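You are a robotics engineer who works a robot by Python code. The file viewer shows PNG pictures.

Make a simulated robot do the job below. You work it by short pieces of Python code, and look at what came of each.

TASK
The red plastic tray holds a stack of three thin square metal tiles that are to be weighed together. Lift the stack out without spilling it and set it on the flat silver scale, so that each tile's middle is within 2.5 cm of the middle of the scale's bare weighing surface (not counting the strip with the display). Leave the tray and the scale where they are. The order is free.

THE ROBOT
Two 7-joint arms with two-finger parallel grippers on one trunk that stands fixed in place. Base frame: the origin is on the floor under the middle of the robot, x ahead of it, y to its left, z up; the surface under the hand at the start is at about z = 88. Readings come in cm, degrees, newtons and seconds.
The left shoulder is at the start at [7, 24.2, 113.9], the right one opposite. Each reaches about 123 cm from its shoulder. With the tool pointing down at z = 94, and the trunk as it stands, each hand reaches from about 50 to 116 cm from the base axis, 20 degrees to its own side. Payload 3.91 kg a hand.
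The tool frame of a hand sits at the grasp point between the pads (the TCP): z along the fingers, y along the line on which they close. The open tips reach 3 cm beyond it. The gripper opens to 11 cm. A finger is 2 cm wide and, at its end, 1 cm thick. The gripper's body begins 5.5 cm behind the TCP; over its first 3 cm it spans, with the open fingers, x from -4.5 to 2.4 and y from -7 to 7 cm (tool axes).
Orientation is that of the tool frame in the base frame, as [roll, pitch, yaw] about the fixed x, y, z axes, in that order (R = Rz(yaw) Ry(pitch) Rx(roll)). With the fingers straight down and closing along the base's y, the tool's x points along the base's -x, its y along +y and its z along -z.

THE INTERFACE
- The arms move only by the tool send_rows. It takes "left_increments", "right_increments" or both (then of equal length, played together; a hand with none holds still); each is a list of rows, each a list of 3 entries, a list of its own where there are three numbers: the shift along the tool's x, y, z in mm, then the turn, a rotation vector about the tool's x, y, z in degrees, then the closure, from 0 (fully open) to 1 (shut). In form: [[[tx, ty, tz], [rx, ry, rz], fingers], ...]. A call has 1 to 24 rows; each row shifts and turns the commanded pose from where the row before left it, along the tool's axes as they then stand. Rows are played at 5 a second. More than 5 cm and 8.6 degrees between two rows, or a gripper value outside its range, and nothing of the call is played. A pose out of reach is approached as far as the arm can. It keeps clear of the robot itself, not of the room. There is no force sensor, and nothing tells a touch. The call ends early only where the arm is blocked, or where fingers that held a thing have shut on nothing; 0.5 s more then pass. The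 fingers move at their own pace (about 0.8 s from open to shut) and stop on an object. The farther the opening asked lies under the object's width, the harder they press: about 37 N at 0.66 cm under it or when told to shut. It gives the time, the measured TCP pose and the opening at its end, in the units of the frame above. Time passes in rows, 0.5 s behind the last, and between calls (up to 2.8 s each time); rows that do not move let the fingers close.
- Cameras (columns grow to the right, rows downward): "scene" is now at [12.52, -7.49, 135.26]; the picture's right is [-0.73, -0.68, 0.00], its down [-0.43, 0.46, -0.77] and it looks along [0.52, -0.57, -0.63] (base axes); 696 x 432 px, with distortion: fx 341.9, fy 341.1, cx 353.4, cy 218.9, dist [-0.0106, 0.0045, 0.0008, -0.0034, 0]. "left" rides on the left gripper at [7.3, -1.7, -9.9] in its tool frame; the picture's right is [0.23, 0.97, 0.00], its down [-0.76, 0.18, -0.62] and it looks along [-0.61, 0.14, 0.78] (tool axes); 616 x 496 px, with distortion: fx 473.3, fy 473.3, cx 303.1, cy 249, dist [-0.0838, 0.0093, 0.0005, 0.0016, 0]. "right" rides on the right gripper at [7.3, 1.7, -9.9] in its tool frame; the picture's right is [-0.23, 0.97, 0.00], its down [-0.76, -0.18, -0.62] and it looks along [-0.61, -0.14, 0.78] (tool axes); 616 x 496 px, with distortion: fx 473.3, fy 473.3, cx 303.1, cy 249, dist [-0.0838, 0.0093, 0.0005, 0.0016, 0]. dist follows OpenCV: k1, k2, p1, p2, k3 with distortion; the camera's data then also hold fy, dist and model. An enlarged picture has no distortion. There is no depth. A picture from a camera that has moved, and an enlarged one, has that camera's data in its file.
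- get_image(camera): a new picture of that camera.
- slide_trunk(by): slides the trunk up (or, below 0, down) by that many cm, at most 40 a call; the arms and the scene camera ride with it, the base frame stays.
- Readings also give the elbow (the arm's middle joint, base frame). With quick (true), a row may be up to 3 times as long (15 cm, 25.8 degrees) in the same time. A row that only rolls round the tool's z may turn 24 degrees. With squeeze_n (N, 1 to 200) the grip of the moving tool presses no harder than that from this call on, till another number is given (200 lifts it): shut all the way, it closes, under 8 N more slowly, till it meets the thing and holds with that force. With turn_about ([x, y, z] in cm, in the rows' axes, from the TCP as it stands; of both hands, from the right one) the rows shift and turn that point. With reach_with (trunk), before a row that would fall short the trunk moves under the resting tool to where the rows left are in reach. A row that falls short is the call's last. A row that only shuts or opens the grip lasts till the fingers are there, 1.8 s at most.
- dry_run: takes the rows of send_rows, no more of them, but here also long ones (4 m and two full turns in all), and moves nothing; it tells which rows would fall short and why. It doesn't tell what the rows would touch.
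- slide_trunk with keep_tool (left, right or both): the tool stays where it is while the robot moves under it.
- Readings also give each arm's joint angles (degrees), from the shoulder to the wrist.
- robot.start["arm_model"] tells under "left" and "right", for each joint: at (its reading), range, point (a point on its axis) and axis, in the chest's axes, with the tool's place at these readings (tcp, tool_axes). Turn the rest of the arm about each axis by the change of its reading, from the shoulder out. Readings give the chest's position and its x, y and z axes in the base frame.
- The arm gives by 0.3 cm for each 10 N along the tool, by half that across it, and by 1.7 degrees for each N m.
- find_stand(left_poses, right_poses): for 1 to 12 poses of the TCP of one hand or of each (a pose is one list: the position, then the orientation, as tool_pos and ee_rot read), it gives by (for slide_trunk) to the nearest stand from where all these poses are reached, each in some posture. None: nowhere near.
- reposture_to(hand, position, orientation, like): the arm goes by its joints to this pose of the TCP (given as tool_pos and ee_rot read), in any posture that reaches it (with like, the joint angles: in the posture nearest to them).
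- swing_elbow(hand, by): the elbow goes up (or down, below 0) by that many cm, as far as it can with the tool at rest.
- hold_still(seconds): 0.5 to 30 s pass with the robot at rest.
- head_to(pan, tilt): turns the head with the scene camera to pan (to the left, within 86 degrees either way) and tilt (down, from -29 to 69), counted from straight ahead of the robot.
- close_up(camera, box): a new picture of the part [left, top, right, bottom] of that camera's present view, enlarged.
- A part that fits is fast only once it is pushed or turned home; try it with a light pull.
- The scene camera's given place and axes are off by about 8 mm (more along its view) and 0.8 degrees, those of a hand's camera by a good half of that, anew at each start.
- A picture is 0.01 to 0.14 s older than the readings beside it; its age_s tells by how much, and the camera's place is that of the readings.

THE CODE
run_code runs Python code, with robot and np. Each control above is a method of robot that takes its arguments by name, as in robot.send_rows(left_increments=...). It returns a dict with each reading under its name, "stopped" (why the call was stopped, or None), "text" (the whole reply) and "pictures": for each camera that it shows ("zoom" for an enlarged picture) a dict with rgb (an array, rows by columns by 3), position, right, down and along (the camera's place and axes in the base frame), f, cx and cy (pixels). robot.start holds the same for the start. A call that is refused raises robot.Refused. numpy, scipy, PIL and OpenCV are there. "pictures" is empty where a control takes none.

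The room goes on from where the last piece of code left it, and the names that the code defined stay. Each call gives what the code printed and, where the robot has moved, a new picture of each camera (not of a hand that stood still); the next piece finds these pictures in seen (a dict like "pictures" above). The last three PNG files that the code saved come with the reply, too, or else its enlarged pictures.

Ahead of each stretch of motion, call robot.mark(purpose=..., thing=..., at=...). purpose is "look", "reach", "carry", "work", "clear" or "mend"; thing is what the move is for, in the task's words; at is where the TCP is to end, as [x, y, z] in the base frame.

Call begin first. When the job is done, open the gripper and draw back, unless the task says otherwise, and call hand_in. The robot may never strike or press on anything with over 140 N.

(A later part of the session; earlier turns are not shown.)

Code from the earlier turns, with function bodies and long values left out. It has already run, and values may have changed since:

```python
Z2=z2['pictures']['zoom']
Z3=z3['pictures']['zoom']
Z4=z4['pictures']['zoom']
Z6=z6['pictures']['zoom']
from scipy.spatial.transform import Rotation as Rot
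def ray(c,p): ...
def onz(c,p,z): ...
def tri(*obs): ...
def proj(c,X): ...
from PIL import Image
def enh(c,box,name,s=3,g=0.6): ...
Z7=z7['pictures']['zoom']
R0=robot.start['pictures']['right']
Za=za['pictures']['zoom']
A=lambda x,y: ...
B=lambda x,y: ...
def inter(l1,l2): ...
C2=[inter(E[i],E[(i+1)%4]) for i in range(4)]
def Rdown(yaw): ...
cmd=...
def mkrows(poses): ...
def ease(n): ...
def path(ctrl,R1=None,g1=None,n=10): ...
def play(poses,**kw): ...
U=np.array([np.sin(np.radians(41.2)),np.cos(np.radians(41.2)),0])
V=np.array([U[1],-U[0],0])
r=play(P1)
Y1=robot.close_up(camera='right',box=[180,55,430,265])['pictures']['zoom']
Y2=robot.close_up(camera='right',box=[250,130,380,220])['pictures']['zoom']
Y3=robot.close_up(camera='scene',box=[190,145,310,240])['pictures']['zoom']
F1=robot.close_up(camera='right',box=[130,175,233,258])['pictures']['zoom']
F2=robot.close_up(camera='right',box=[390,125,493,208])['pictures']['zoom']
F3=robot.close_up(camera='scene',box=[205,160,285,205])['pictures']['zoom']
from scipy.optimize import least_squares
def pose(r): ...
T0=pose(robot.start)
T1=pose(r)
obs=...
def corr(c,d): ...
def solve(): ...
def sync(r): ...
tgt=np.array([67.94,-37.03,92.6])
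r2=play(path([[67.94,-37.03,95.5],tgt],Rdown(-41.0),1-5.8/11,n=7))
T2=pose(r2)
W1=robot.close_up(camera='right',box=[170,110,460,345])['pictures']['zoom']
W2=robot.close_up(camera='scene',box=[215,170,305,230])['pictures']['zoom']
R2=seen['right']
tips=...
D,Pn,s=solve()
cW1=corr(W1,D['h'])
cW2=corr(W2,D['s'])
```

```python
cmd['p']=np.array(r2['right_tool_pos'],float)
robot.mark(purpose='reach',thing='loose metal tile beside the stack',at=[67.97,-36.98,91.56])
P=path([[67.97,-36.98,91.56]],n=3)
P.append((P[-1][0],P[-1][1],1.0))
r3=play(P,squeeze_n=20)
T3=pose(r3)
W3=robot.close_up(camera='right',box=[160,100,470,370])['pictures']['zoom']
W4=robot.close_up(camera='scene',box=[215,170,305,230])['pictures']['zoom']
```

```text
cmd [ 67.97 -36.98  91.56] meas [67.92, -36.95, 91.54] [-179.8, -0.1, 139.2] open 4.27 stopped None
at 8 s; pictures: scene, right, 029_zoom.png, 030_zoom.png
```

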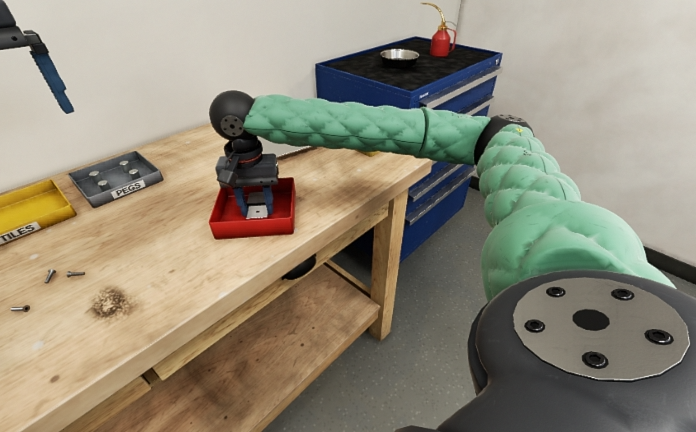

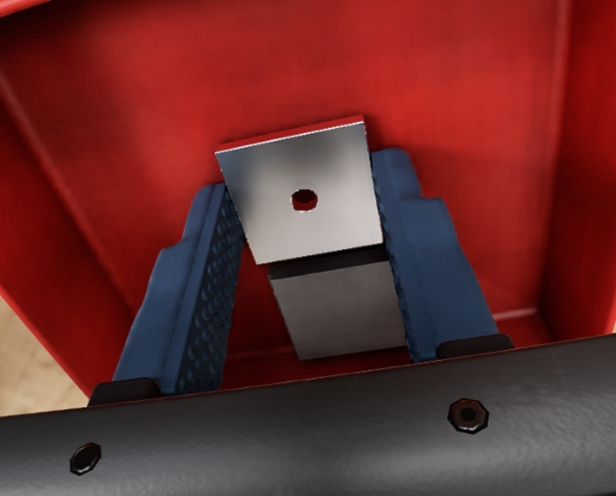

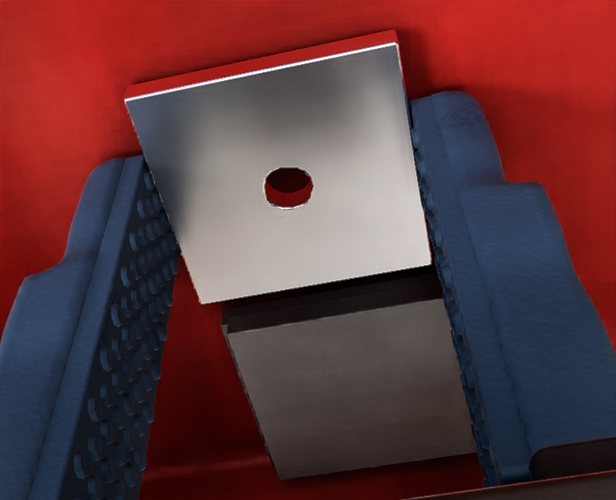

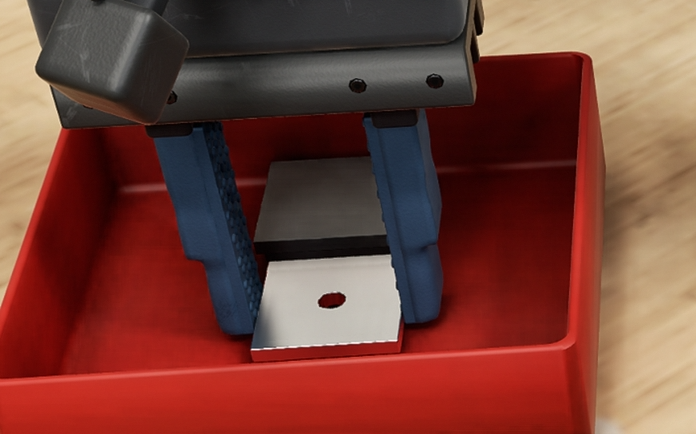

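```python
cmd['p']=np.array(r3['right_tool_pos'],float)
p0=cmd['p'].copy();ez=np.array([0,0,1.])
tg=np.array([71.62,-39.69,92.50])
P=path([p0+2.0*ez,p0+3.0*ez,tg+2.0*ez,tg+1.0*ez,tg],n=11)
for q,_,_ in P: print(round((q-p0)@V,2),round(q[2]-p0[2],2),end=' | ')
robot.mark(purpose='carry',thing='loose metal tile onto the stack',at=list(tg))
r4=play(P)
T4=pose(r4)
W5=robot.close_up(camera='right',box=[160,80,470,350])['pictures']['zoom']
W6=robot.close_up(camera='scene',box=[215,170,305,230])['pictures']['zoom']
```

```text
0.0 0.23 | 0.03 0.8 | 0.21 1.49 | 0.75 2.1 | 1.72 2.45 | 2.87 2.49 | 3.84 2.24 | 4.38 1.82 | 4.56 1.39 | 4.59 1.08 | 4.59 0.96 | cmd [ 71.62 -39.69  92.5 ] meas [71.68, -39.77, 92.53] [-179.8, -0.1, 139.2] open 4.27 stopped None
at 10 s; pictures: scene, right, 033_zoom.png, 034_zoom.png
```

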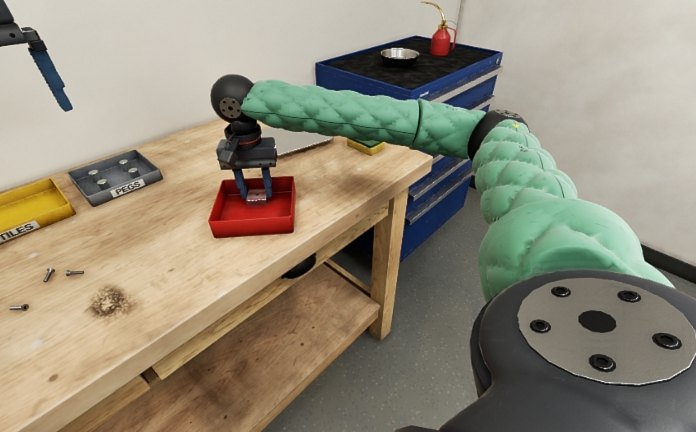

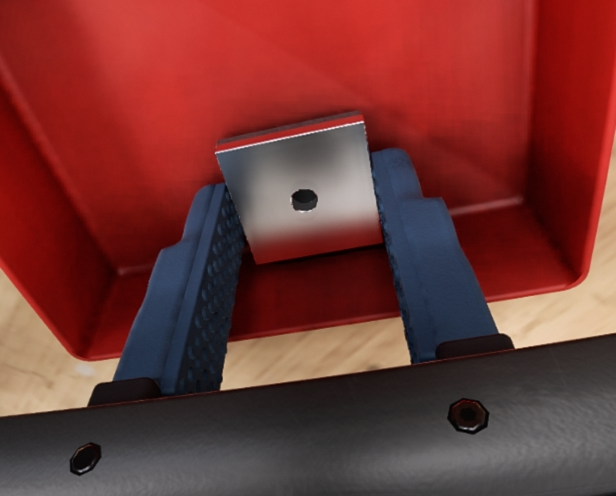

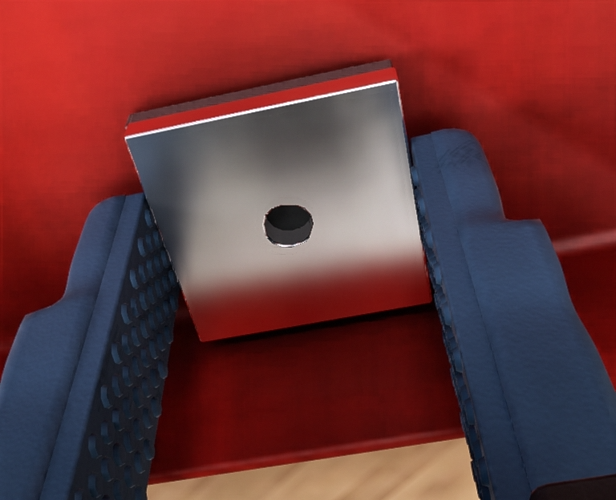

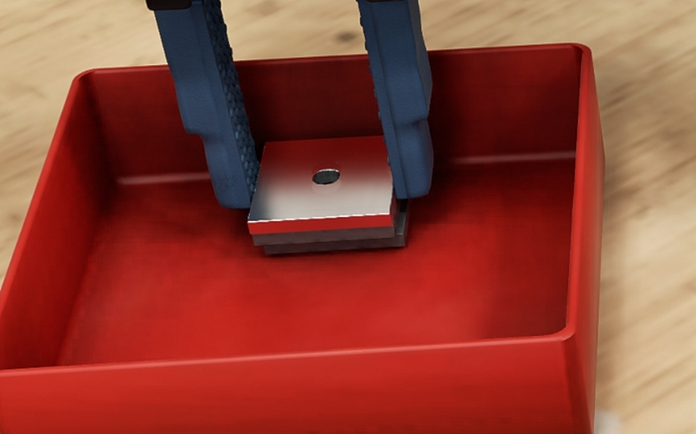

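```python
cmd['p']=np.array(r4['right_tool_pos'],float)
tg=cmd['p']-0.1*U;tg[2]=91.54
robot.mark(purpose='reach',thing='stack of three metal tiles',at=list(tg))
go=1-5.6/11
P=[(cmd['p'].copy(),cmd['R'],go)]+[(q,Q,go) for q,Q,_ in path([tg],n=3)]
r5=play(P)
W7=robot.close_up(camera='scene',box=[225,175,295,220])['pictures']['zoom']
```

```text
cmd [ 71.61 -39.85  91.54] meas [71.54, -39.84, 91.49] [-179.8, -0.2, 139.2] open 5.68 stopped None
at 12 s; pictures: scene, right, 037_zoom.png
```

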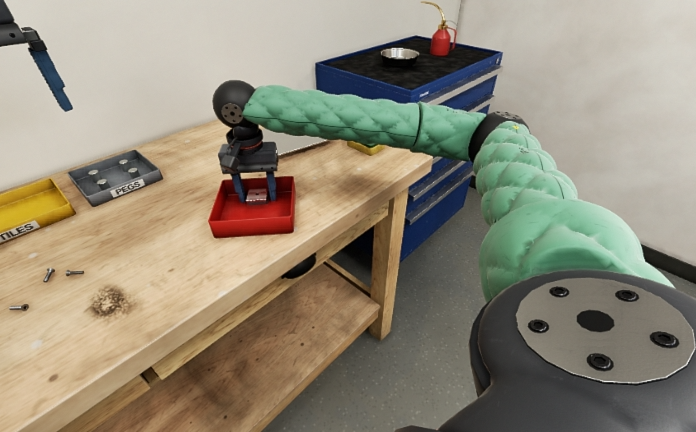

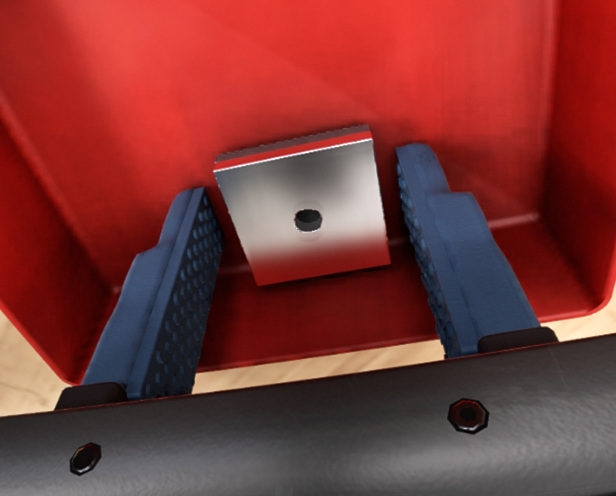

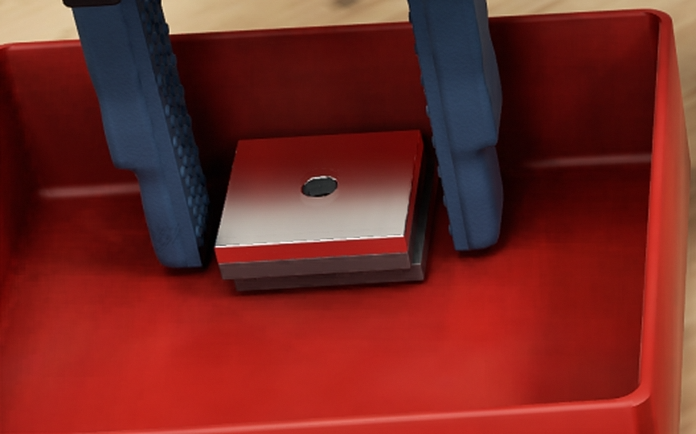

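```python
cmd['p']=np.array(r5['right_tool_pos'],float)
r6=play([(cmd['p'].copy(),cmd['R'],1.0)],squeeze_n=32)
W8=robot.close_up(camera='scene',box=[225,175,295,220])['pictures']['zoom']
if 4.0<r6['right_opening']<4.36:
    cmd['p']=np.array(r6['right_tool_pos'],float)
    robot.mark(purpose='carry',thing='stack of three metal tiles',at=[90.1,-61.0,93.1])
    r7=play(path([cmd['p']+1.2*ez],n=3))
    W9=robot.close_up(camera='scene',box=[225,175,295,220])['pictures']['zoom']
```

```text
cmd [ 71.54 -39.84  91.49] meas [71.52, -39.87, 91.52] [-179.8, -0.1, 139.2] open 4.26 stopped None
cmd [ 71.52 -39.87  92.72] meas [71.66, -39.87, 92.7] [-179.8, -0.1, 139.2] open 4.3 stopped None
at 14 s; pictures: scene, right, 040_zoom.png, 042_zoom.png
```

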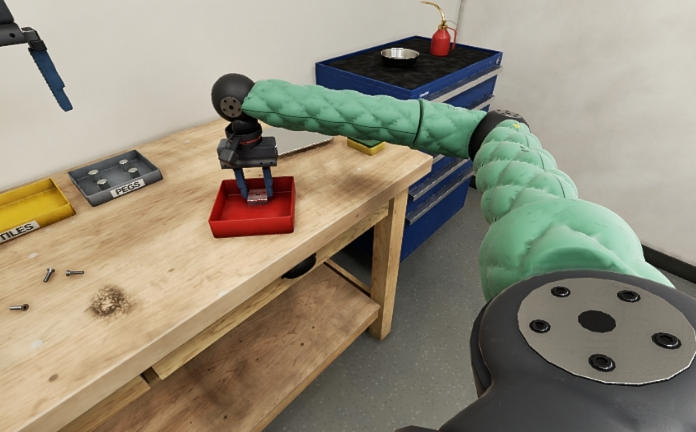

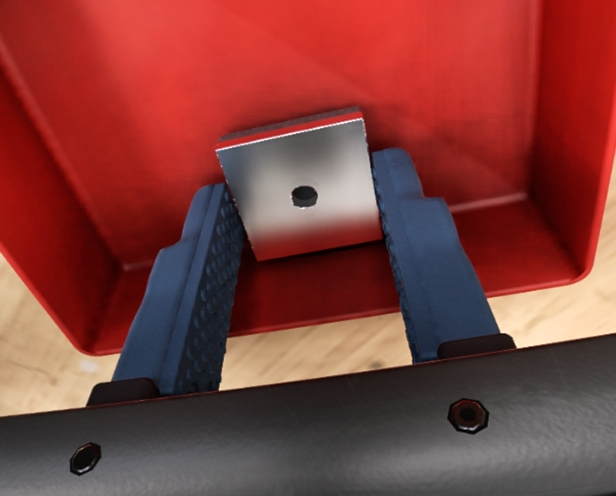

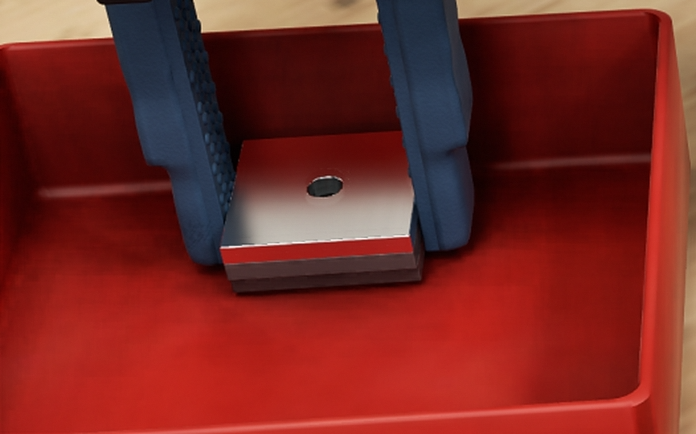

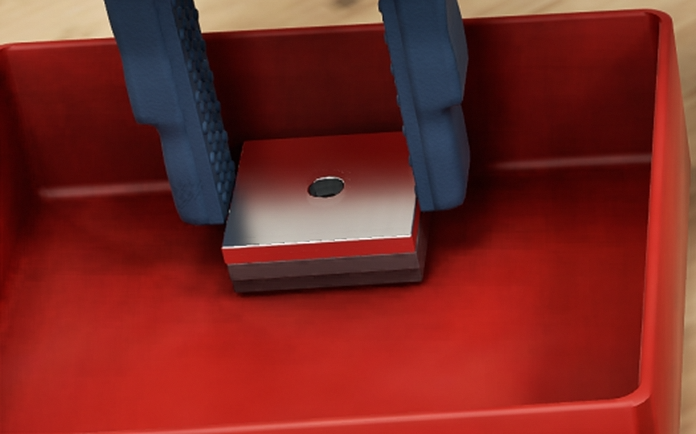

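```python
for x in (r3,r4,r5,r6,r7): print(x['clock'],x['right_opening'],x['right_tool_pos'],x['chest position'])
print(r6['text']);print(r7['text'])
Wa=robot.close_up(camera='right',box=[160,80,470,350])['pictures']['zoom']
Wb=robot.close_up(camera='scene',box=[235,180,283,212])['pictures']['zoom']
Image.fromarray(np.hstack([W5['rgb'],Wa['rgb']])).save('a.png')
enh(Wb,[0,0,696,434],'b.png',s=1.5)
Image.fromarray(np.dstack([W5['rgb'][...,2],Wa['rgb'][...,2],Wa['rgb'][...,2]])*1).save('c.png')
```

```text
7.7 4.27 [67.92, -36.95, 91.54] [0.98, -0.37, 114.18]
10.4 4.27 [71.68, -39.77, 92.53] [1.12, -0.43, 113.83]
11.9 5.68 [71.54, -39.84, 91.49] [1.12, -0.44, 113.83]
13.0 4.26 [71.52, -39.87, 91.52] [1.12, -0.45, 113.83]
14.1 4.3 [71.66, -39.87, 92.7] [1.12, -0.43, 113.84]
clock: 13.0
left_tool_pos: [71.55, -9.07, 120.04]
left_ee_rot: [180.0, -0.1, -179.9]
left_opening: 11.0
left_joint angles: [92.7, 15.2, -64.7, 95.0, 94.8, -115.5, 81.4]
left_elbow: [59.85, 35.14, 118.03]
right_tool_pos: [71.52, -39.87, 91.52]
right_ee_rot: [-179.8, -0.1, 139.2]
right_opening: 4.26
right_joint angles: [67.2, 63.7, -64.4, 110.7, 82.0, -97.9, 85.0]
right_elbow: [32.6, -71.41, 104.85]
right joints allow a turn about the tool's z of: [90.0, -250.0]
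trunk travel left (down, up): [-58.4, 35.6]
chest position: [1.12, -0.45, 113.83]
chest axes: [[1.0, 0.0, -0.0098], [0.0, 1.0, 0.0036], [0.0098, -0.0036, 0.9999]]
head pan, tilt: [-47.1, 38.8]
clock: 14.1
left_tool_pos: [71.55, -9.05, 120.04]
left_ee_rot: [180.0, -0.1, -179.9]
left_opening: 11.0
left_joint angles: [92.7, 15.2, -64.7, 95.0, 94.8, -115.5, 81.4]
left_elbow: [59.85, 35.14, 118.03]
right_tool_pos: [71.66, -39.87, 92.7]
right_ee_rot: [-179.8, -0.1, 139.2]
right_opening: 4.3
right_joint angles: [67.8, 63.7, -63.9, 110.8, 82.6, -98.8, 85.0]
right_elbow: [32.77, -71.33, 105.38]
right joints allow a turn about the tool's z of: [90.0, -250.0]
trunk travel left (down, up): [-58.4, 35.6]
chest position: [1.12, -0.43, 113.84]
chest axes: [[1.0, 0.0, -0.0098], [0.0, 1.0, 0.0034], [0.0098, -0.0034, 0.9999]]
head pan, tilt: [-47.1, 38.8]
at 15 s; pictures: a.png, b.png, c.png
```

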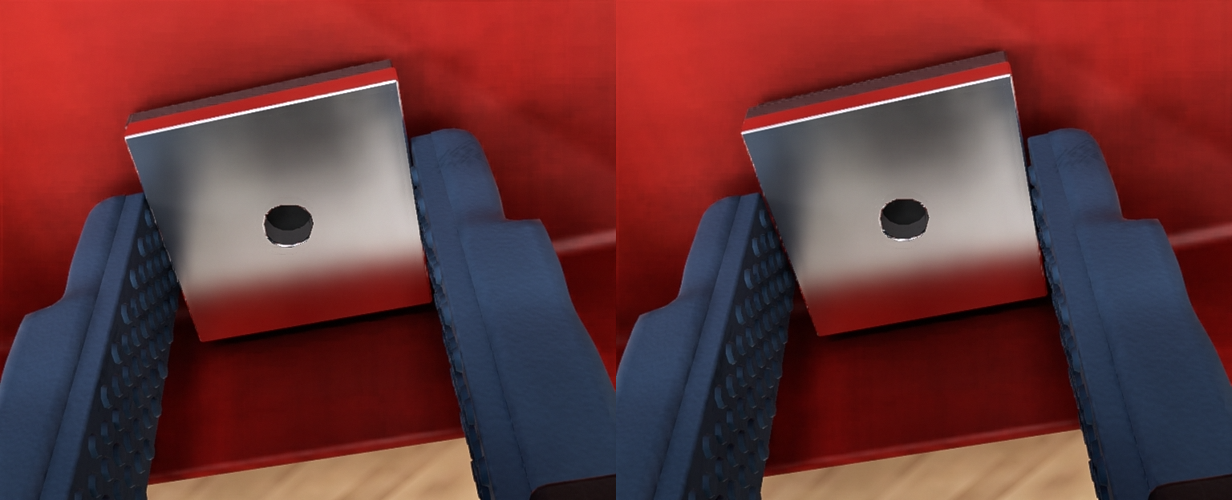

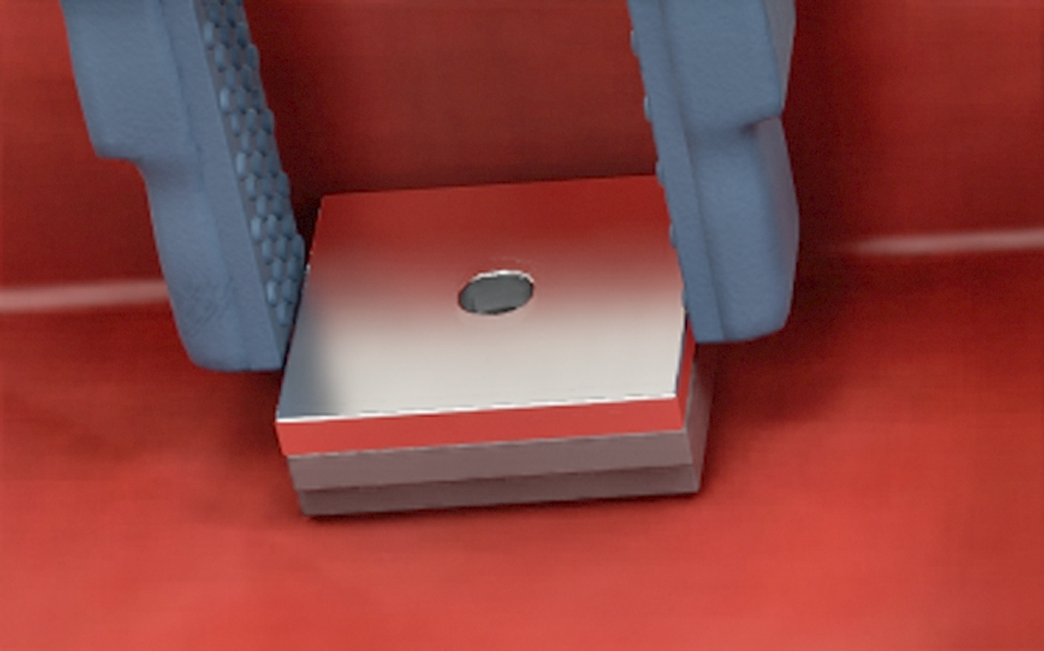

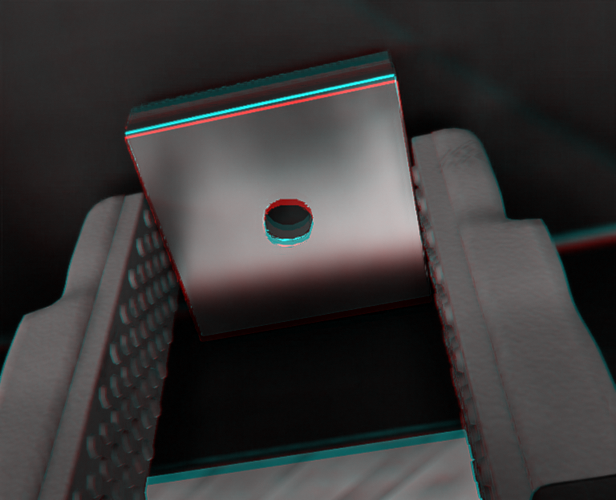

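```python
cmd['p']=np.array(r7['right_tool_pos'],float)
tg=np.array([71.65,-39.86,91.58])
robot.mark(purpose='mend',thing='stack of three metal tiles',at=list(tg))
go=1-5.1/11
P=[(cmd['p'].copy(),cmd['R'],go)]+[(q,Q,go) for q,Q,_ in path([tg],n=4)]
r8=play(P,squeeze_n=200)
if abs(r8['right_tool_pos'][2]-91.54)<0.1 and r8['right_opening']>4.8:
    r9=play([(cmd['p'].copy(),cmd['R'],1.0)],squeeze_n=200)
    print(r8['clock'],r9['clock'])
Wc=robot.close_up(camera='scene',box=[235,180,283,212])['pictures']['zoom']
Wd=robot.close_up(camera='right',box=[160,80,470,350])['pictures']['zoom']
```

```text
cmd [ 71.65 -39.86  91.58] meas [71.52, -39.75, 91.59] [-179.8, -0.2, 139.2] open 5.15 stopped None
cmd [ 71.65 -39.86  91.58] meas [71.57, -39.75, 91.61] [-179.8, -0.1, 139.2] open 4.26 stopped None
16.1 17.2
at 17 s; pictures: scene, right, 048_zoom.png, 049_zoom.png
```

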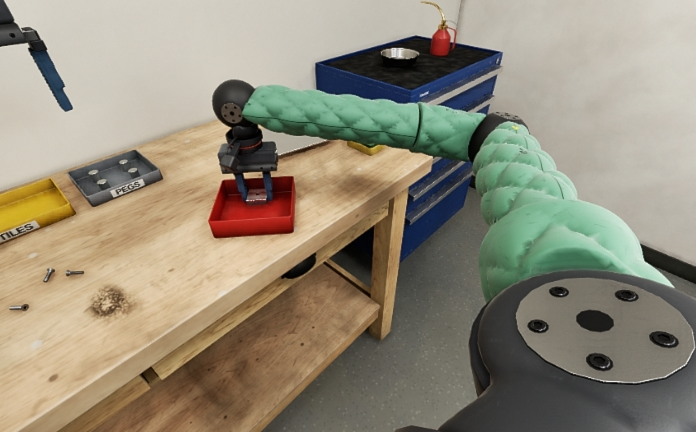

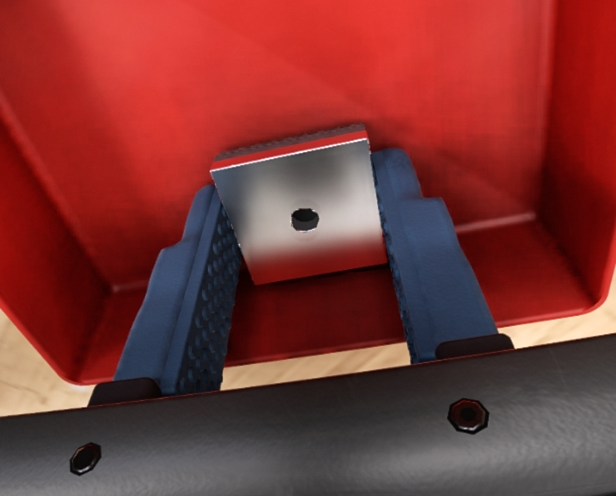

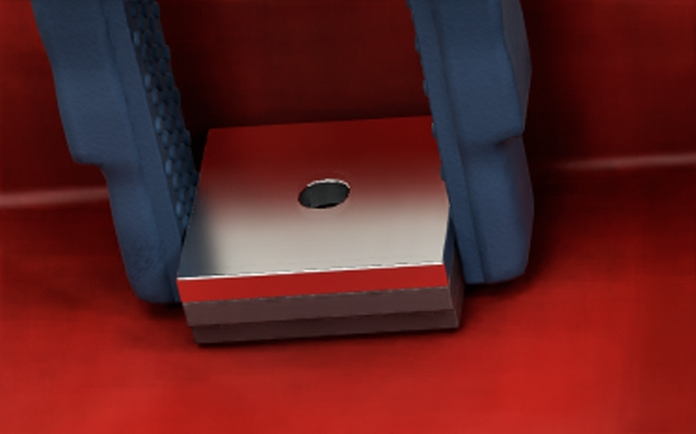

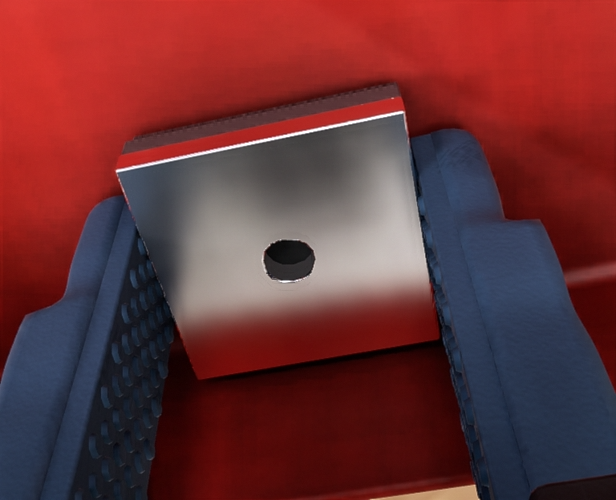

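```python
cmd['p']=np.array(r9['right_tool_pos'],float)
robot.mark(purpose='carry',thing='stack of three metal tiles',at=[90.0,-60.9,93.1])
r10=play(path([cmd['p']+1.0*ez],n=4))
We=robot.close_up(camera='scene',box=[235,180,283,212])['pictures']['zoom']
Wf=robot.close_up(camera='right',box=[160,80,470,350])['pictures']['zoom']
```

```text
cmd [ 71.57 -39.75  92.61] meas [71.53, -39.6, 92.57] [-179.8, -0.1, 139.2] open 4.26 stopped None
at 18 s; pictures: scene, right, 052_zoom.png, 053_zoom.png
```

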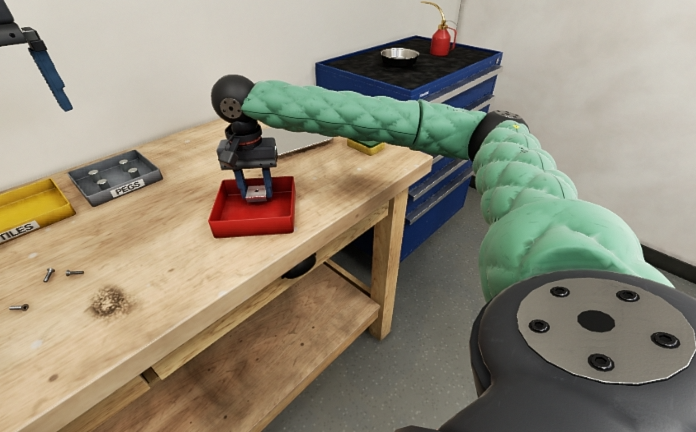

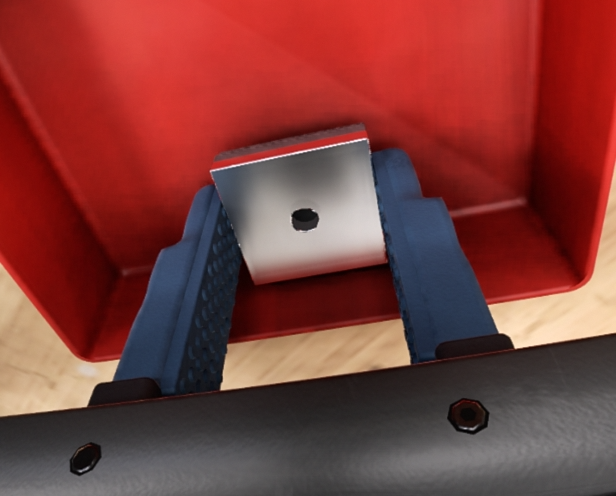

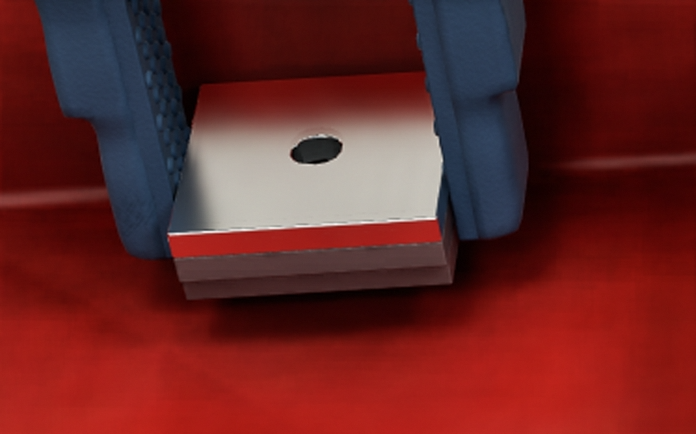

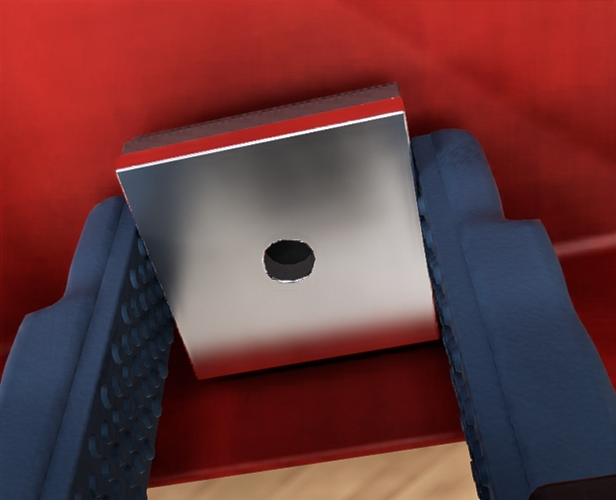

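```python
cZ2=corr(Z2,D['s'])
SC=np.array([onz(cZ2,c,89.95) for c in C2]);print(SC)
ctr=SC.mean(0);L=SC[2]+SC[3]-SC[0]-SC[1];ln=np.linalg.norm(L)/2;L/=np.linalg.norm(L)
dd=np.mean([(onz(cZ2,p,89.95)-ctr)@L for p in [(447,151),(503,192)]]);print(ctr,ln,dd)
mid=ctr+L*(dd+0.3+ln/2)/2;print('mid',mid)
cmd['p']=np.array(r10['right_tool_pos'],float);p0=cmd['p'].copy()
tg=np.array([mid[0],mid[1],95.8])
b=p0-0.4*V
P=path([b+4*ez,b+8*ez,b+11*ez,tg+7*ez,tg+3*ez,tg],Rdown(-40.8),n=24)
for q,_,_ in P: print(round((q-p0)@V,2),round(q[2],2),end=' | ')
print([round(np.linalg.norm(x[0])) for x in mkrows(P)])
assert all(q[2]>96.8 for q,_,_ in P[:12] if (q-p0)@V>0.15)
t=robot.dry_run(right_increments=mkrows(P))['text'];print(t)
if 'every row is in reach' in t:
    robot.mark(purpose='carry',thing='stack of three metal tiles',at=[mid[0],mid[1],93.1])
    r11=play(P)
    X1=robot.close_up(camera='scene',box=[230,100,346,175])['pictures']['zoom']
```

```text
[[ 94.83 -75.09  89.95]
 [ 78.54 -71.54  89.95]
 [ 83.45 -50.31  89.95]
 [ 99.58 -54.11  89.95]]
[ 89.1  -62.76  89.95] 21.652968729824554 -7.445786046029726
mid [ 89.51 -60.97  89.95]
-0.01 92.69 | -0.04 93.04 | -0.09 93.6 | -0.14 94.34 | -0.15 95.23 | -0.06 96.23 | 0.23 97.29 | 0.86 98.36 | 2.0 99.36 | 3.77 100.22 | 6.2 100.88 | 9.23 101.29 | 12.67 101.42 | 16.23 101.27 | 19.58 100.86 | 22.44 100.25 | 24.64 99.5 | 26.13 98.69 | 27.0 97.9 | 27.41 97.18 | 27.57 96.59 | 27.6 96.16 | 27.61 95.89 | 27.61 95.8 | [1, 4, 6, 7, 9, 10, 11, 12, 15, 20, 25, 31, 35, 36, 34, 30, 23, 17, 12, 8, 6, 4, 3, 1]
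every row is in reach
cmd [ 89.51 -60.97  95.8 ] meas [89.77, -61.14, 95.72] [-179.8, -0.1, 139.2] open 4.26 stopped None
at 23 s; pictures: scene, right, 057_zoom.png
```

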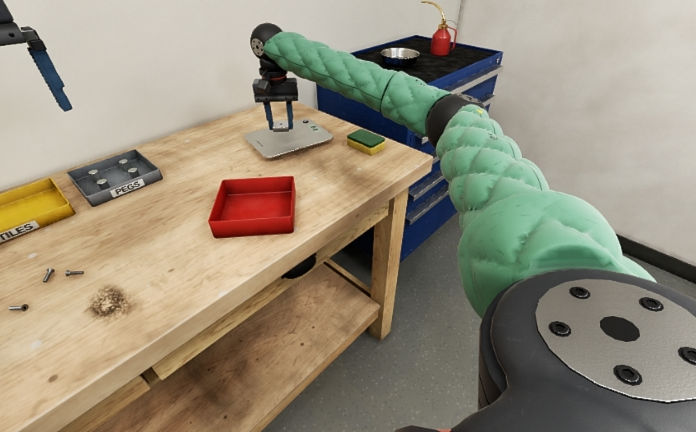

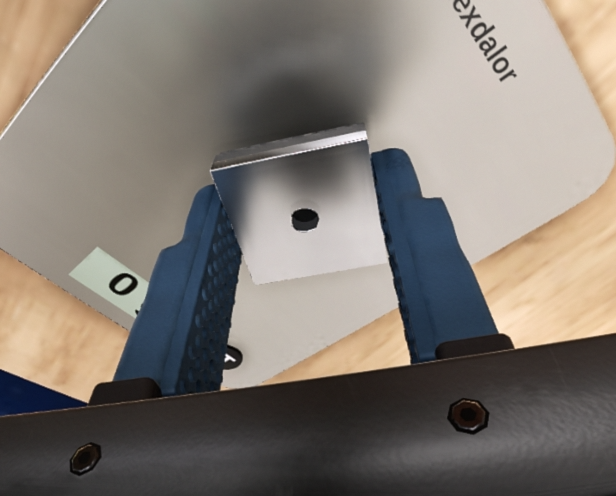

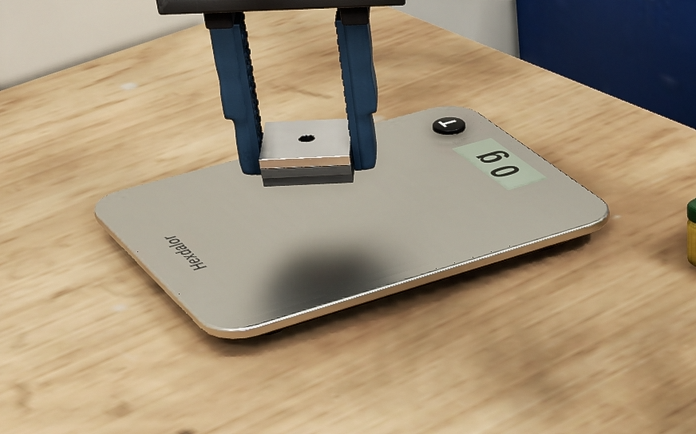

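```python
R11=seen['right'];T11=pose(r11)
X2=robot.close_up(camera='right',box=[420,0,560,112])['pictures']['zoom']
X3=robot.close_up(camera='right',box=[50,230,180,335])['pictures']['zoom']
X4=robot.close_up(camera='scene',box=[250,112,300,152])['pictures']['zoom']
Image.fromarray(np.hstack([X2['rgb'],X3['rgb']])).save('a.png')
Image.fromarray(X4['rgb']).save('b.png')
enh(Z6,[460,225,530,315],'c.png',s=7,g=1)
```

```text
at 23 s; pictures: a.png, b.png, c.png
```

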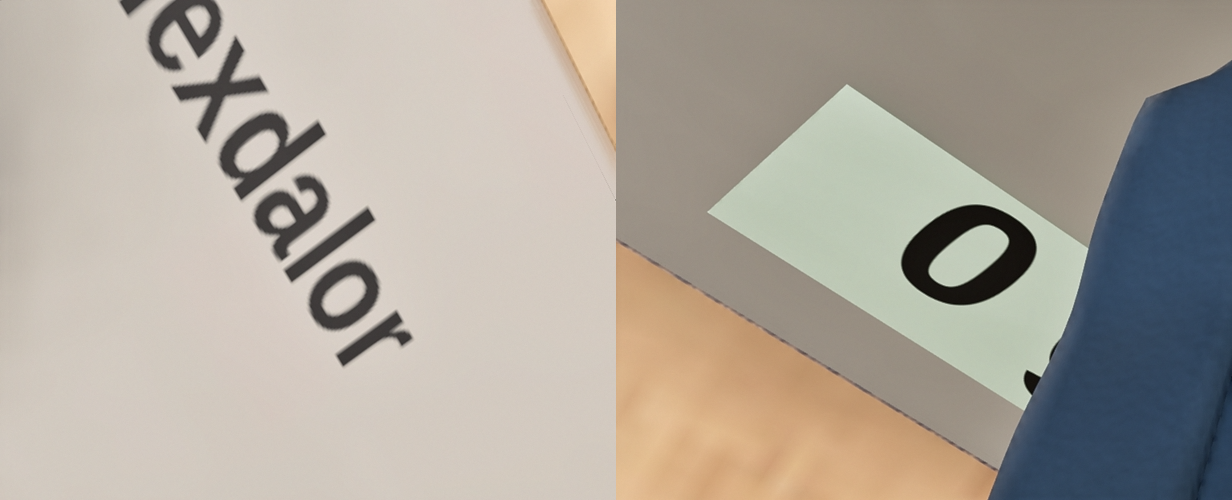

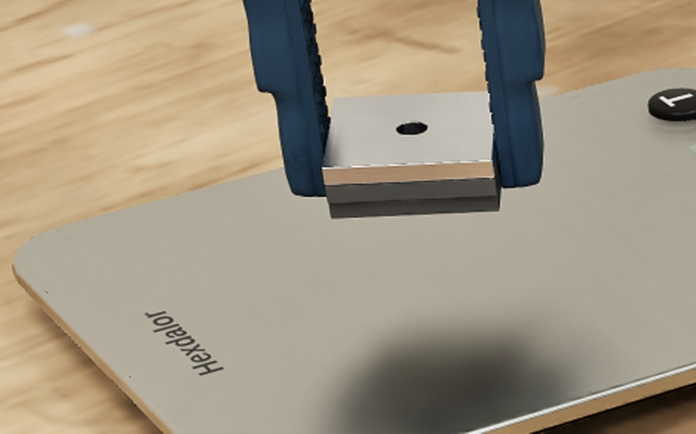

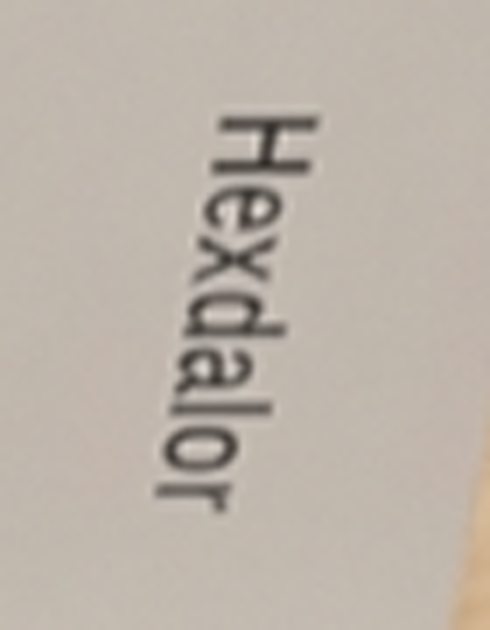

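```python
Cc=lambda x,y:(460+(x+.5)/7-.5,225+(y+.5)/7-.5)
obs['o']=[('h',X2,(344,296)),('h',Z6,Cc(201,449)),('s',X4,(160,323))]
obs['x']=[('h',X2,(220,89)),('h',Z6,Cc(236,259)),('s',X4,(189,354))]
obs['d4']+=[('h',X3,(847-616,84)),('s',X1,(507,189))]
obs['d3']+=[('h',X3,(707-616,212)),('s',X1,(548,178))]
obs['held']=[('h',R11,(304.5,220)),('s',X4,(412,128))]
tips+=[('s',X4,(502,188),T11,1,-1,4.26),('s',X4,(326,196),T11,1,1,4.26)]
D,Pn,s=solve()
for n in ['o','x','d4','d3']:
    print(n,*tri(*[(corr(c,D[k]),p) for k,c,p in obs[n] if k=='h']),*tri(*[(corr(c,D[k]),p) for k,c,p in obs[n] if any(c is q for q in (X1,X2,X3,X4))]))
print('held in tool',T11[1].inv().apply(Pn['held']-T11[0]))
zs=np.mean([Pn[n][2] for n in ['o','x','d4','d3']])
cR=corr(R11,D['h'])
Eh=[((598,193),(270,378)),((120,328),(3,251)),((3,131),(98,3)),((548,3),(611,135))]
SCh=np.array([inter(*[[onz(cR,p,zs)[:2] for p in Eh[j]] for j in (i,(i+1)%4)]) for i in range(4)]);print(zs,SCh,SCh.mean(0))
SC=np.array([onz(corr(Z2,D['s']),c,zs) for c in C2]);print(SC,SC.mean(0))
```

```text
cost 37.61380773650202 211 
 [ 0.6  -0.47  1.27 -0.45 -0.38  0.36 -0.1  -0.44  0.09  0.06  0.27 -0.12
  0.97  0.09  2.97] 
 [0.18 0.15 0.19 0.1  0.13 0.14 0.02 0.05 0.07 0.05 0.05 0.06 0.02 0.02
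 0.07]
plFL [ 70.88 -36.73  89.  ] [0.03 0.03 0.09]
plFR [ 68.15 -39.93  88.94] [0.03 0.03 0.08]
plNR [ 64.95 -37.16  88.94] [0.03 0.03 0.08]
plNL [ 67.72 -33.98  88.97] [0.03 0.03 0.09]
hole [ 67.91 -36.95  89.  ] [0.03 0.03 0.09]
tNR [ 68.65 -39.85  89.43] [0.03 0.03 0.08]
tNL [ 71.42 -36.65  89.46] [0.04 0.03 0.09]
tFL [ 74.56 -39.41  89.53] [0.09 0.06 0.12]
tFR [ 71.93 -42.67  89.36] [0.07 0.07 0.11]
spot [ 64.36 -65.63  87.84] [0.14 0.12 0.21]
spot2 [ 69.42 -54.83  87.91] [0.14 0.09 0.17]
spot4 [ 55.46 -73.92  87.77] [0.11 0.16 0.23]
knot [ 80.58 -46.29  88.07] [0.17 0.08 0.17]
d1 [ 90.92 -70.87  89.88] [0.24 0.13 0.2 ]
d3 [ 84.8  -72.06  89.66] [0.03 0.06 0.09]
d4 [ 85.31 -69.62  89.75] [0.03 0.05 0.09]
bNR [ 68.66 -40.13  88.96] [0.03 0.03 0.08]
plNRb [ 64.94 -37.16  88.5 ] [0.03 0.03 0.09]
o [ 93.02 -54.66  89.8 ] [0.06 0.03 0.12]
x [ 91.13 -54.24  89.75] [0.05 0.03 0.11]
held [ 89.79 -61.03  93.99] [0.07 0.08 0.13]
o [ 93.04 -54.66  89.75] [0.0, 0.0] [ 93.   -54.67  89.8 ] [0.02, 0.02]
x [ 91.13 -54.24  89.76] [0.0, 0.0] [ 91.13 -54.25  89.73] [0.01, 0.01]
d4 [ 85.3  -69.57  89.76] [0.03, 0.03] [ 85.31 -69.7   89.73] [0.04, 0.04]
d3 [ 84.8  -72.04  89.66] [0.0, 0.0] [ 84.8  -72.1   89.66] [0.04, 0.04]
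held in tool [0.06 0.1  1.73]
89.73819189964176 [[ 95.54 -75.67]
 [ 79.38 -71.76]
 [ 83.85 -50.39]
 [100.34 -54.26]] [ 89.78 -63.02]
[[ 95.41 -75.45  89.74]
 [ 78.92 -71.85  89.74]
 [ 83.91 -50.53  89.74]
 [100.26 -54.37  89.74]] [ 89.62 -63.05  89.74]
at 23 s; pictures: none, as the robot has not moved
```

```python
cmd['p']=np.array(r11['right_tool_pos'],float)
tg=np.array([90.18,-61.22,92.83])
robot.mark(purpose='carry',thing='stack of three metal tiles',at=list(tg))
r12=play(path([tg+1.0*ez,tg],n=6))
X5=robot.close_up(camera='scene',box=[230,100,346,175])['pictures']['zoom']
X6=robot.close_up(camera='scene',box=[255,115,310,152])['pictures']['zoom']
```

```text
cmd [ 90.18 -61.22  92.83] meas [90.13, -61.23, 92.94] [-179.8, -0.1, 139.2] open 4.26 stopped None
at 25 s; pictures: scene, right, 063_zoom.png, 064_zoom.png
```

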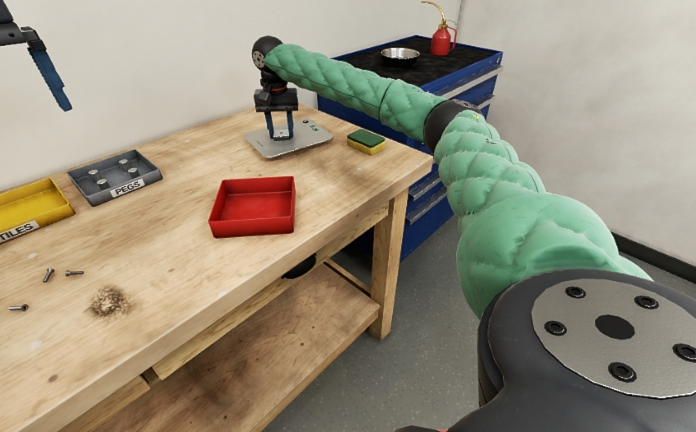

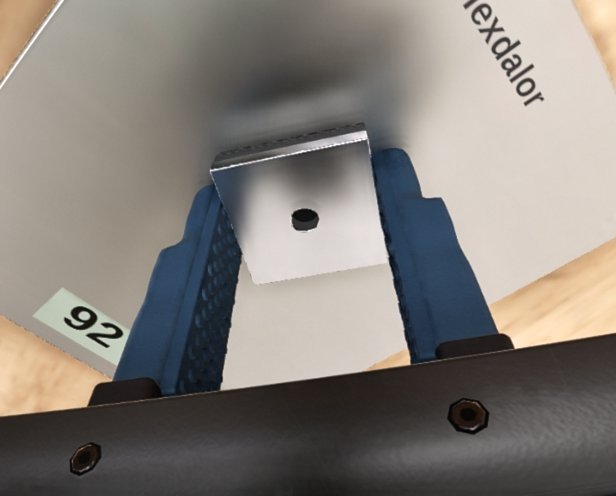

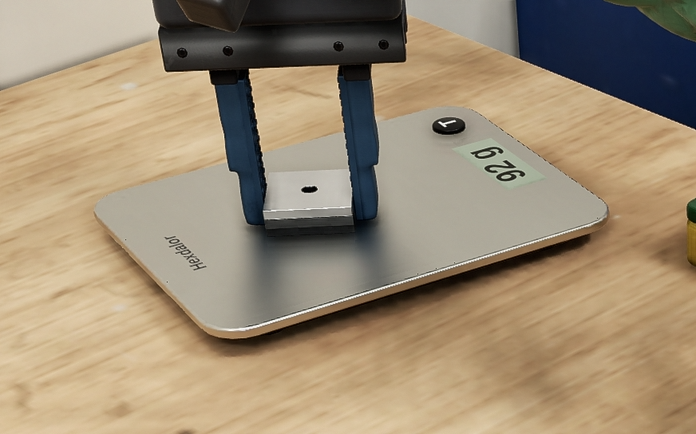

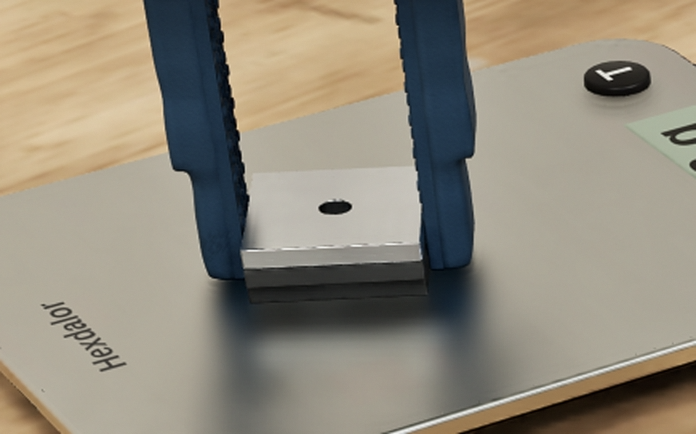

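```python
cmd['p']=np.array(r12['right_tool_pos'],float);p0=cmd['p'].copy()
tg=p0+14*ez-6*V
robot.mark(purpose='clear',thing='stack of three metal tiles',at=list(tg))
go=1-6.5/11
cmd['g']=go
P=[(p0,cmd['R'],go)]+path([p0+6*ez,p0+11*ez,tg],g1=0.0,n=9)
r13=play(P)
X7=robot.close_up(camera='scene',box=[230,100,346,175])['pictures']['zoom']
X8=robot.close_up(camera='scene',box=[255,115,310,152])['pictures']['zoom']
X9=robot.close_up(camera='scene',box=[195,160,311,245])['pictures']['zoom']
```

```text
cmd [ 85.62 -57.28 106.94] meas [85.47, -57.31, 106.86] [-179.8, 0.1, 139.7] open 10.87 stopped None
at 27 s; pictures: scene, right, 067_zoom.png, 068_zoom.png, 069_zoom.png
```

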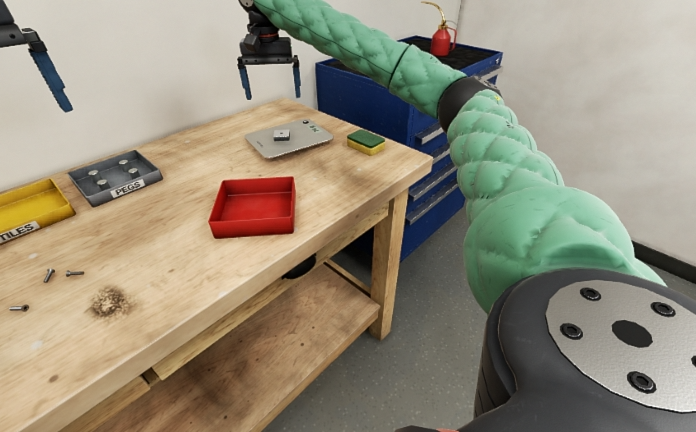

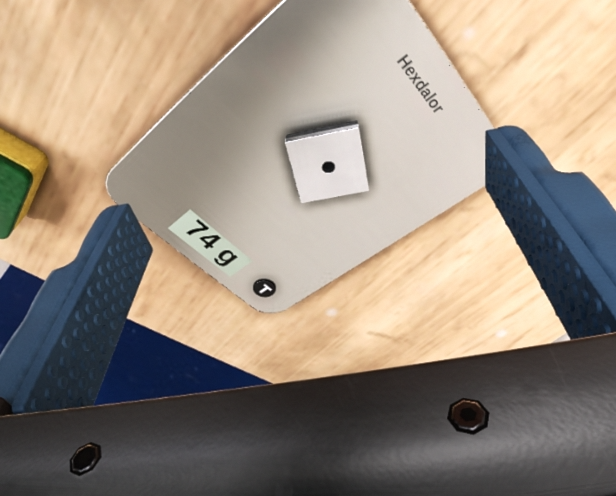

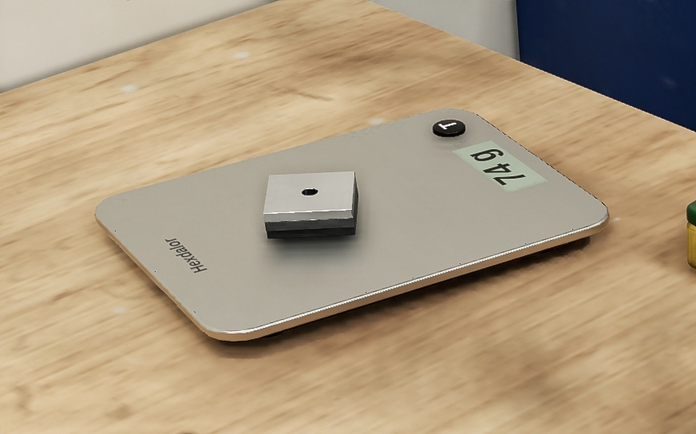

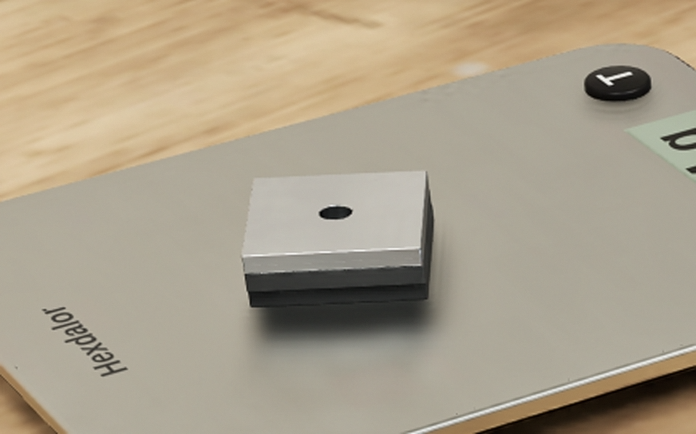

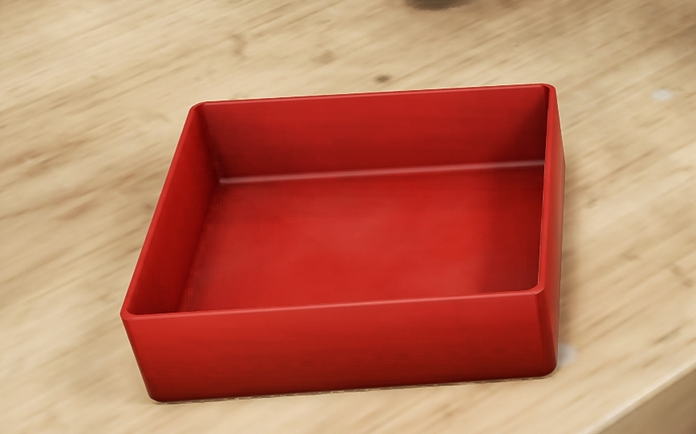

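```python
cR=corr(seen['right'],D['h'])
H,e=tri((cR,(328.5,167)),(corr(X8,D['s']),(335,212)));print(H,e)
Eh=[((482,188),(295,304)),((250,306),(140,221)),((112,170),(280,3)),((411,2),(492,125))]
Q=np.array([inter(*[[onz(cR,p,zs)[:2] for p in Eh[j]] for j in (i,(i+1)%4)]) for i in range(4)]);print(Q)
c=Q.mean(0);L=Q[2]+Q[3]-Q[0]-Q[1];ln=np.linalg.norm(L)/2;L/=np.linalg.norm(L)
dd=(onz(cR,(190,209),zs)[:2]-c)@L
m=c+L*(dd+ln/2)/2;print('bare middle',m,'offset',np.linalg.norm(H[:2]-m))
```

```text
[ 90.19 -61.14  91.22] [0.03, 0.03]
[[ 95.6  -75.62]
 [ 79.35 -71.91]
 [ 83.84 -50.72]
 [100.31 -54.38]]
bare middle [ 90.14 -61.49] offset 0.35434475856359304
at 27 s; pictures: none, as the robot has not moved
```

Request:
hand_in()

```text
Handed in.
```

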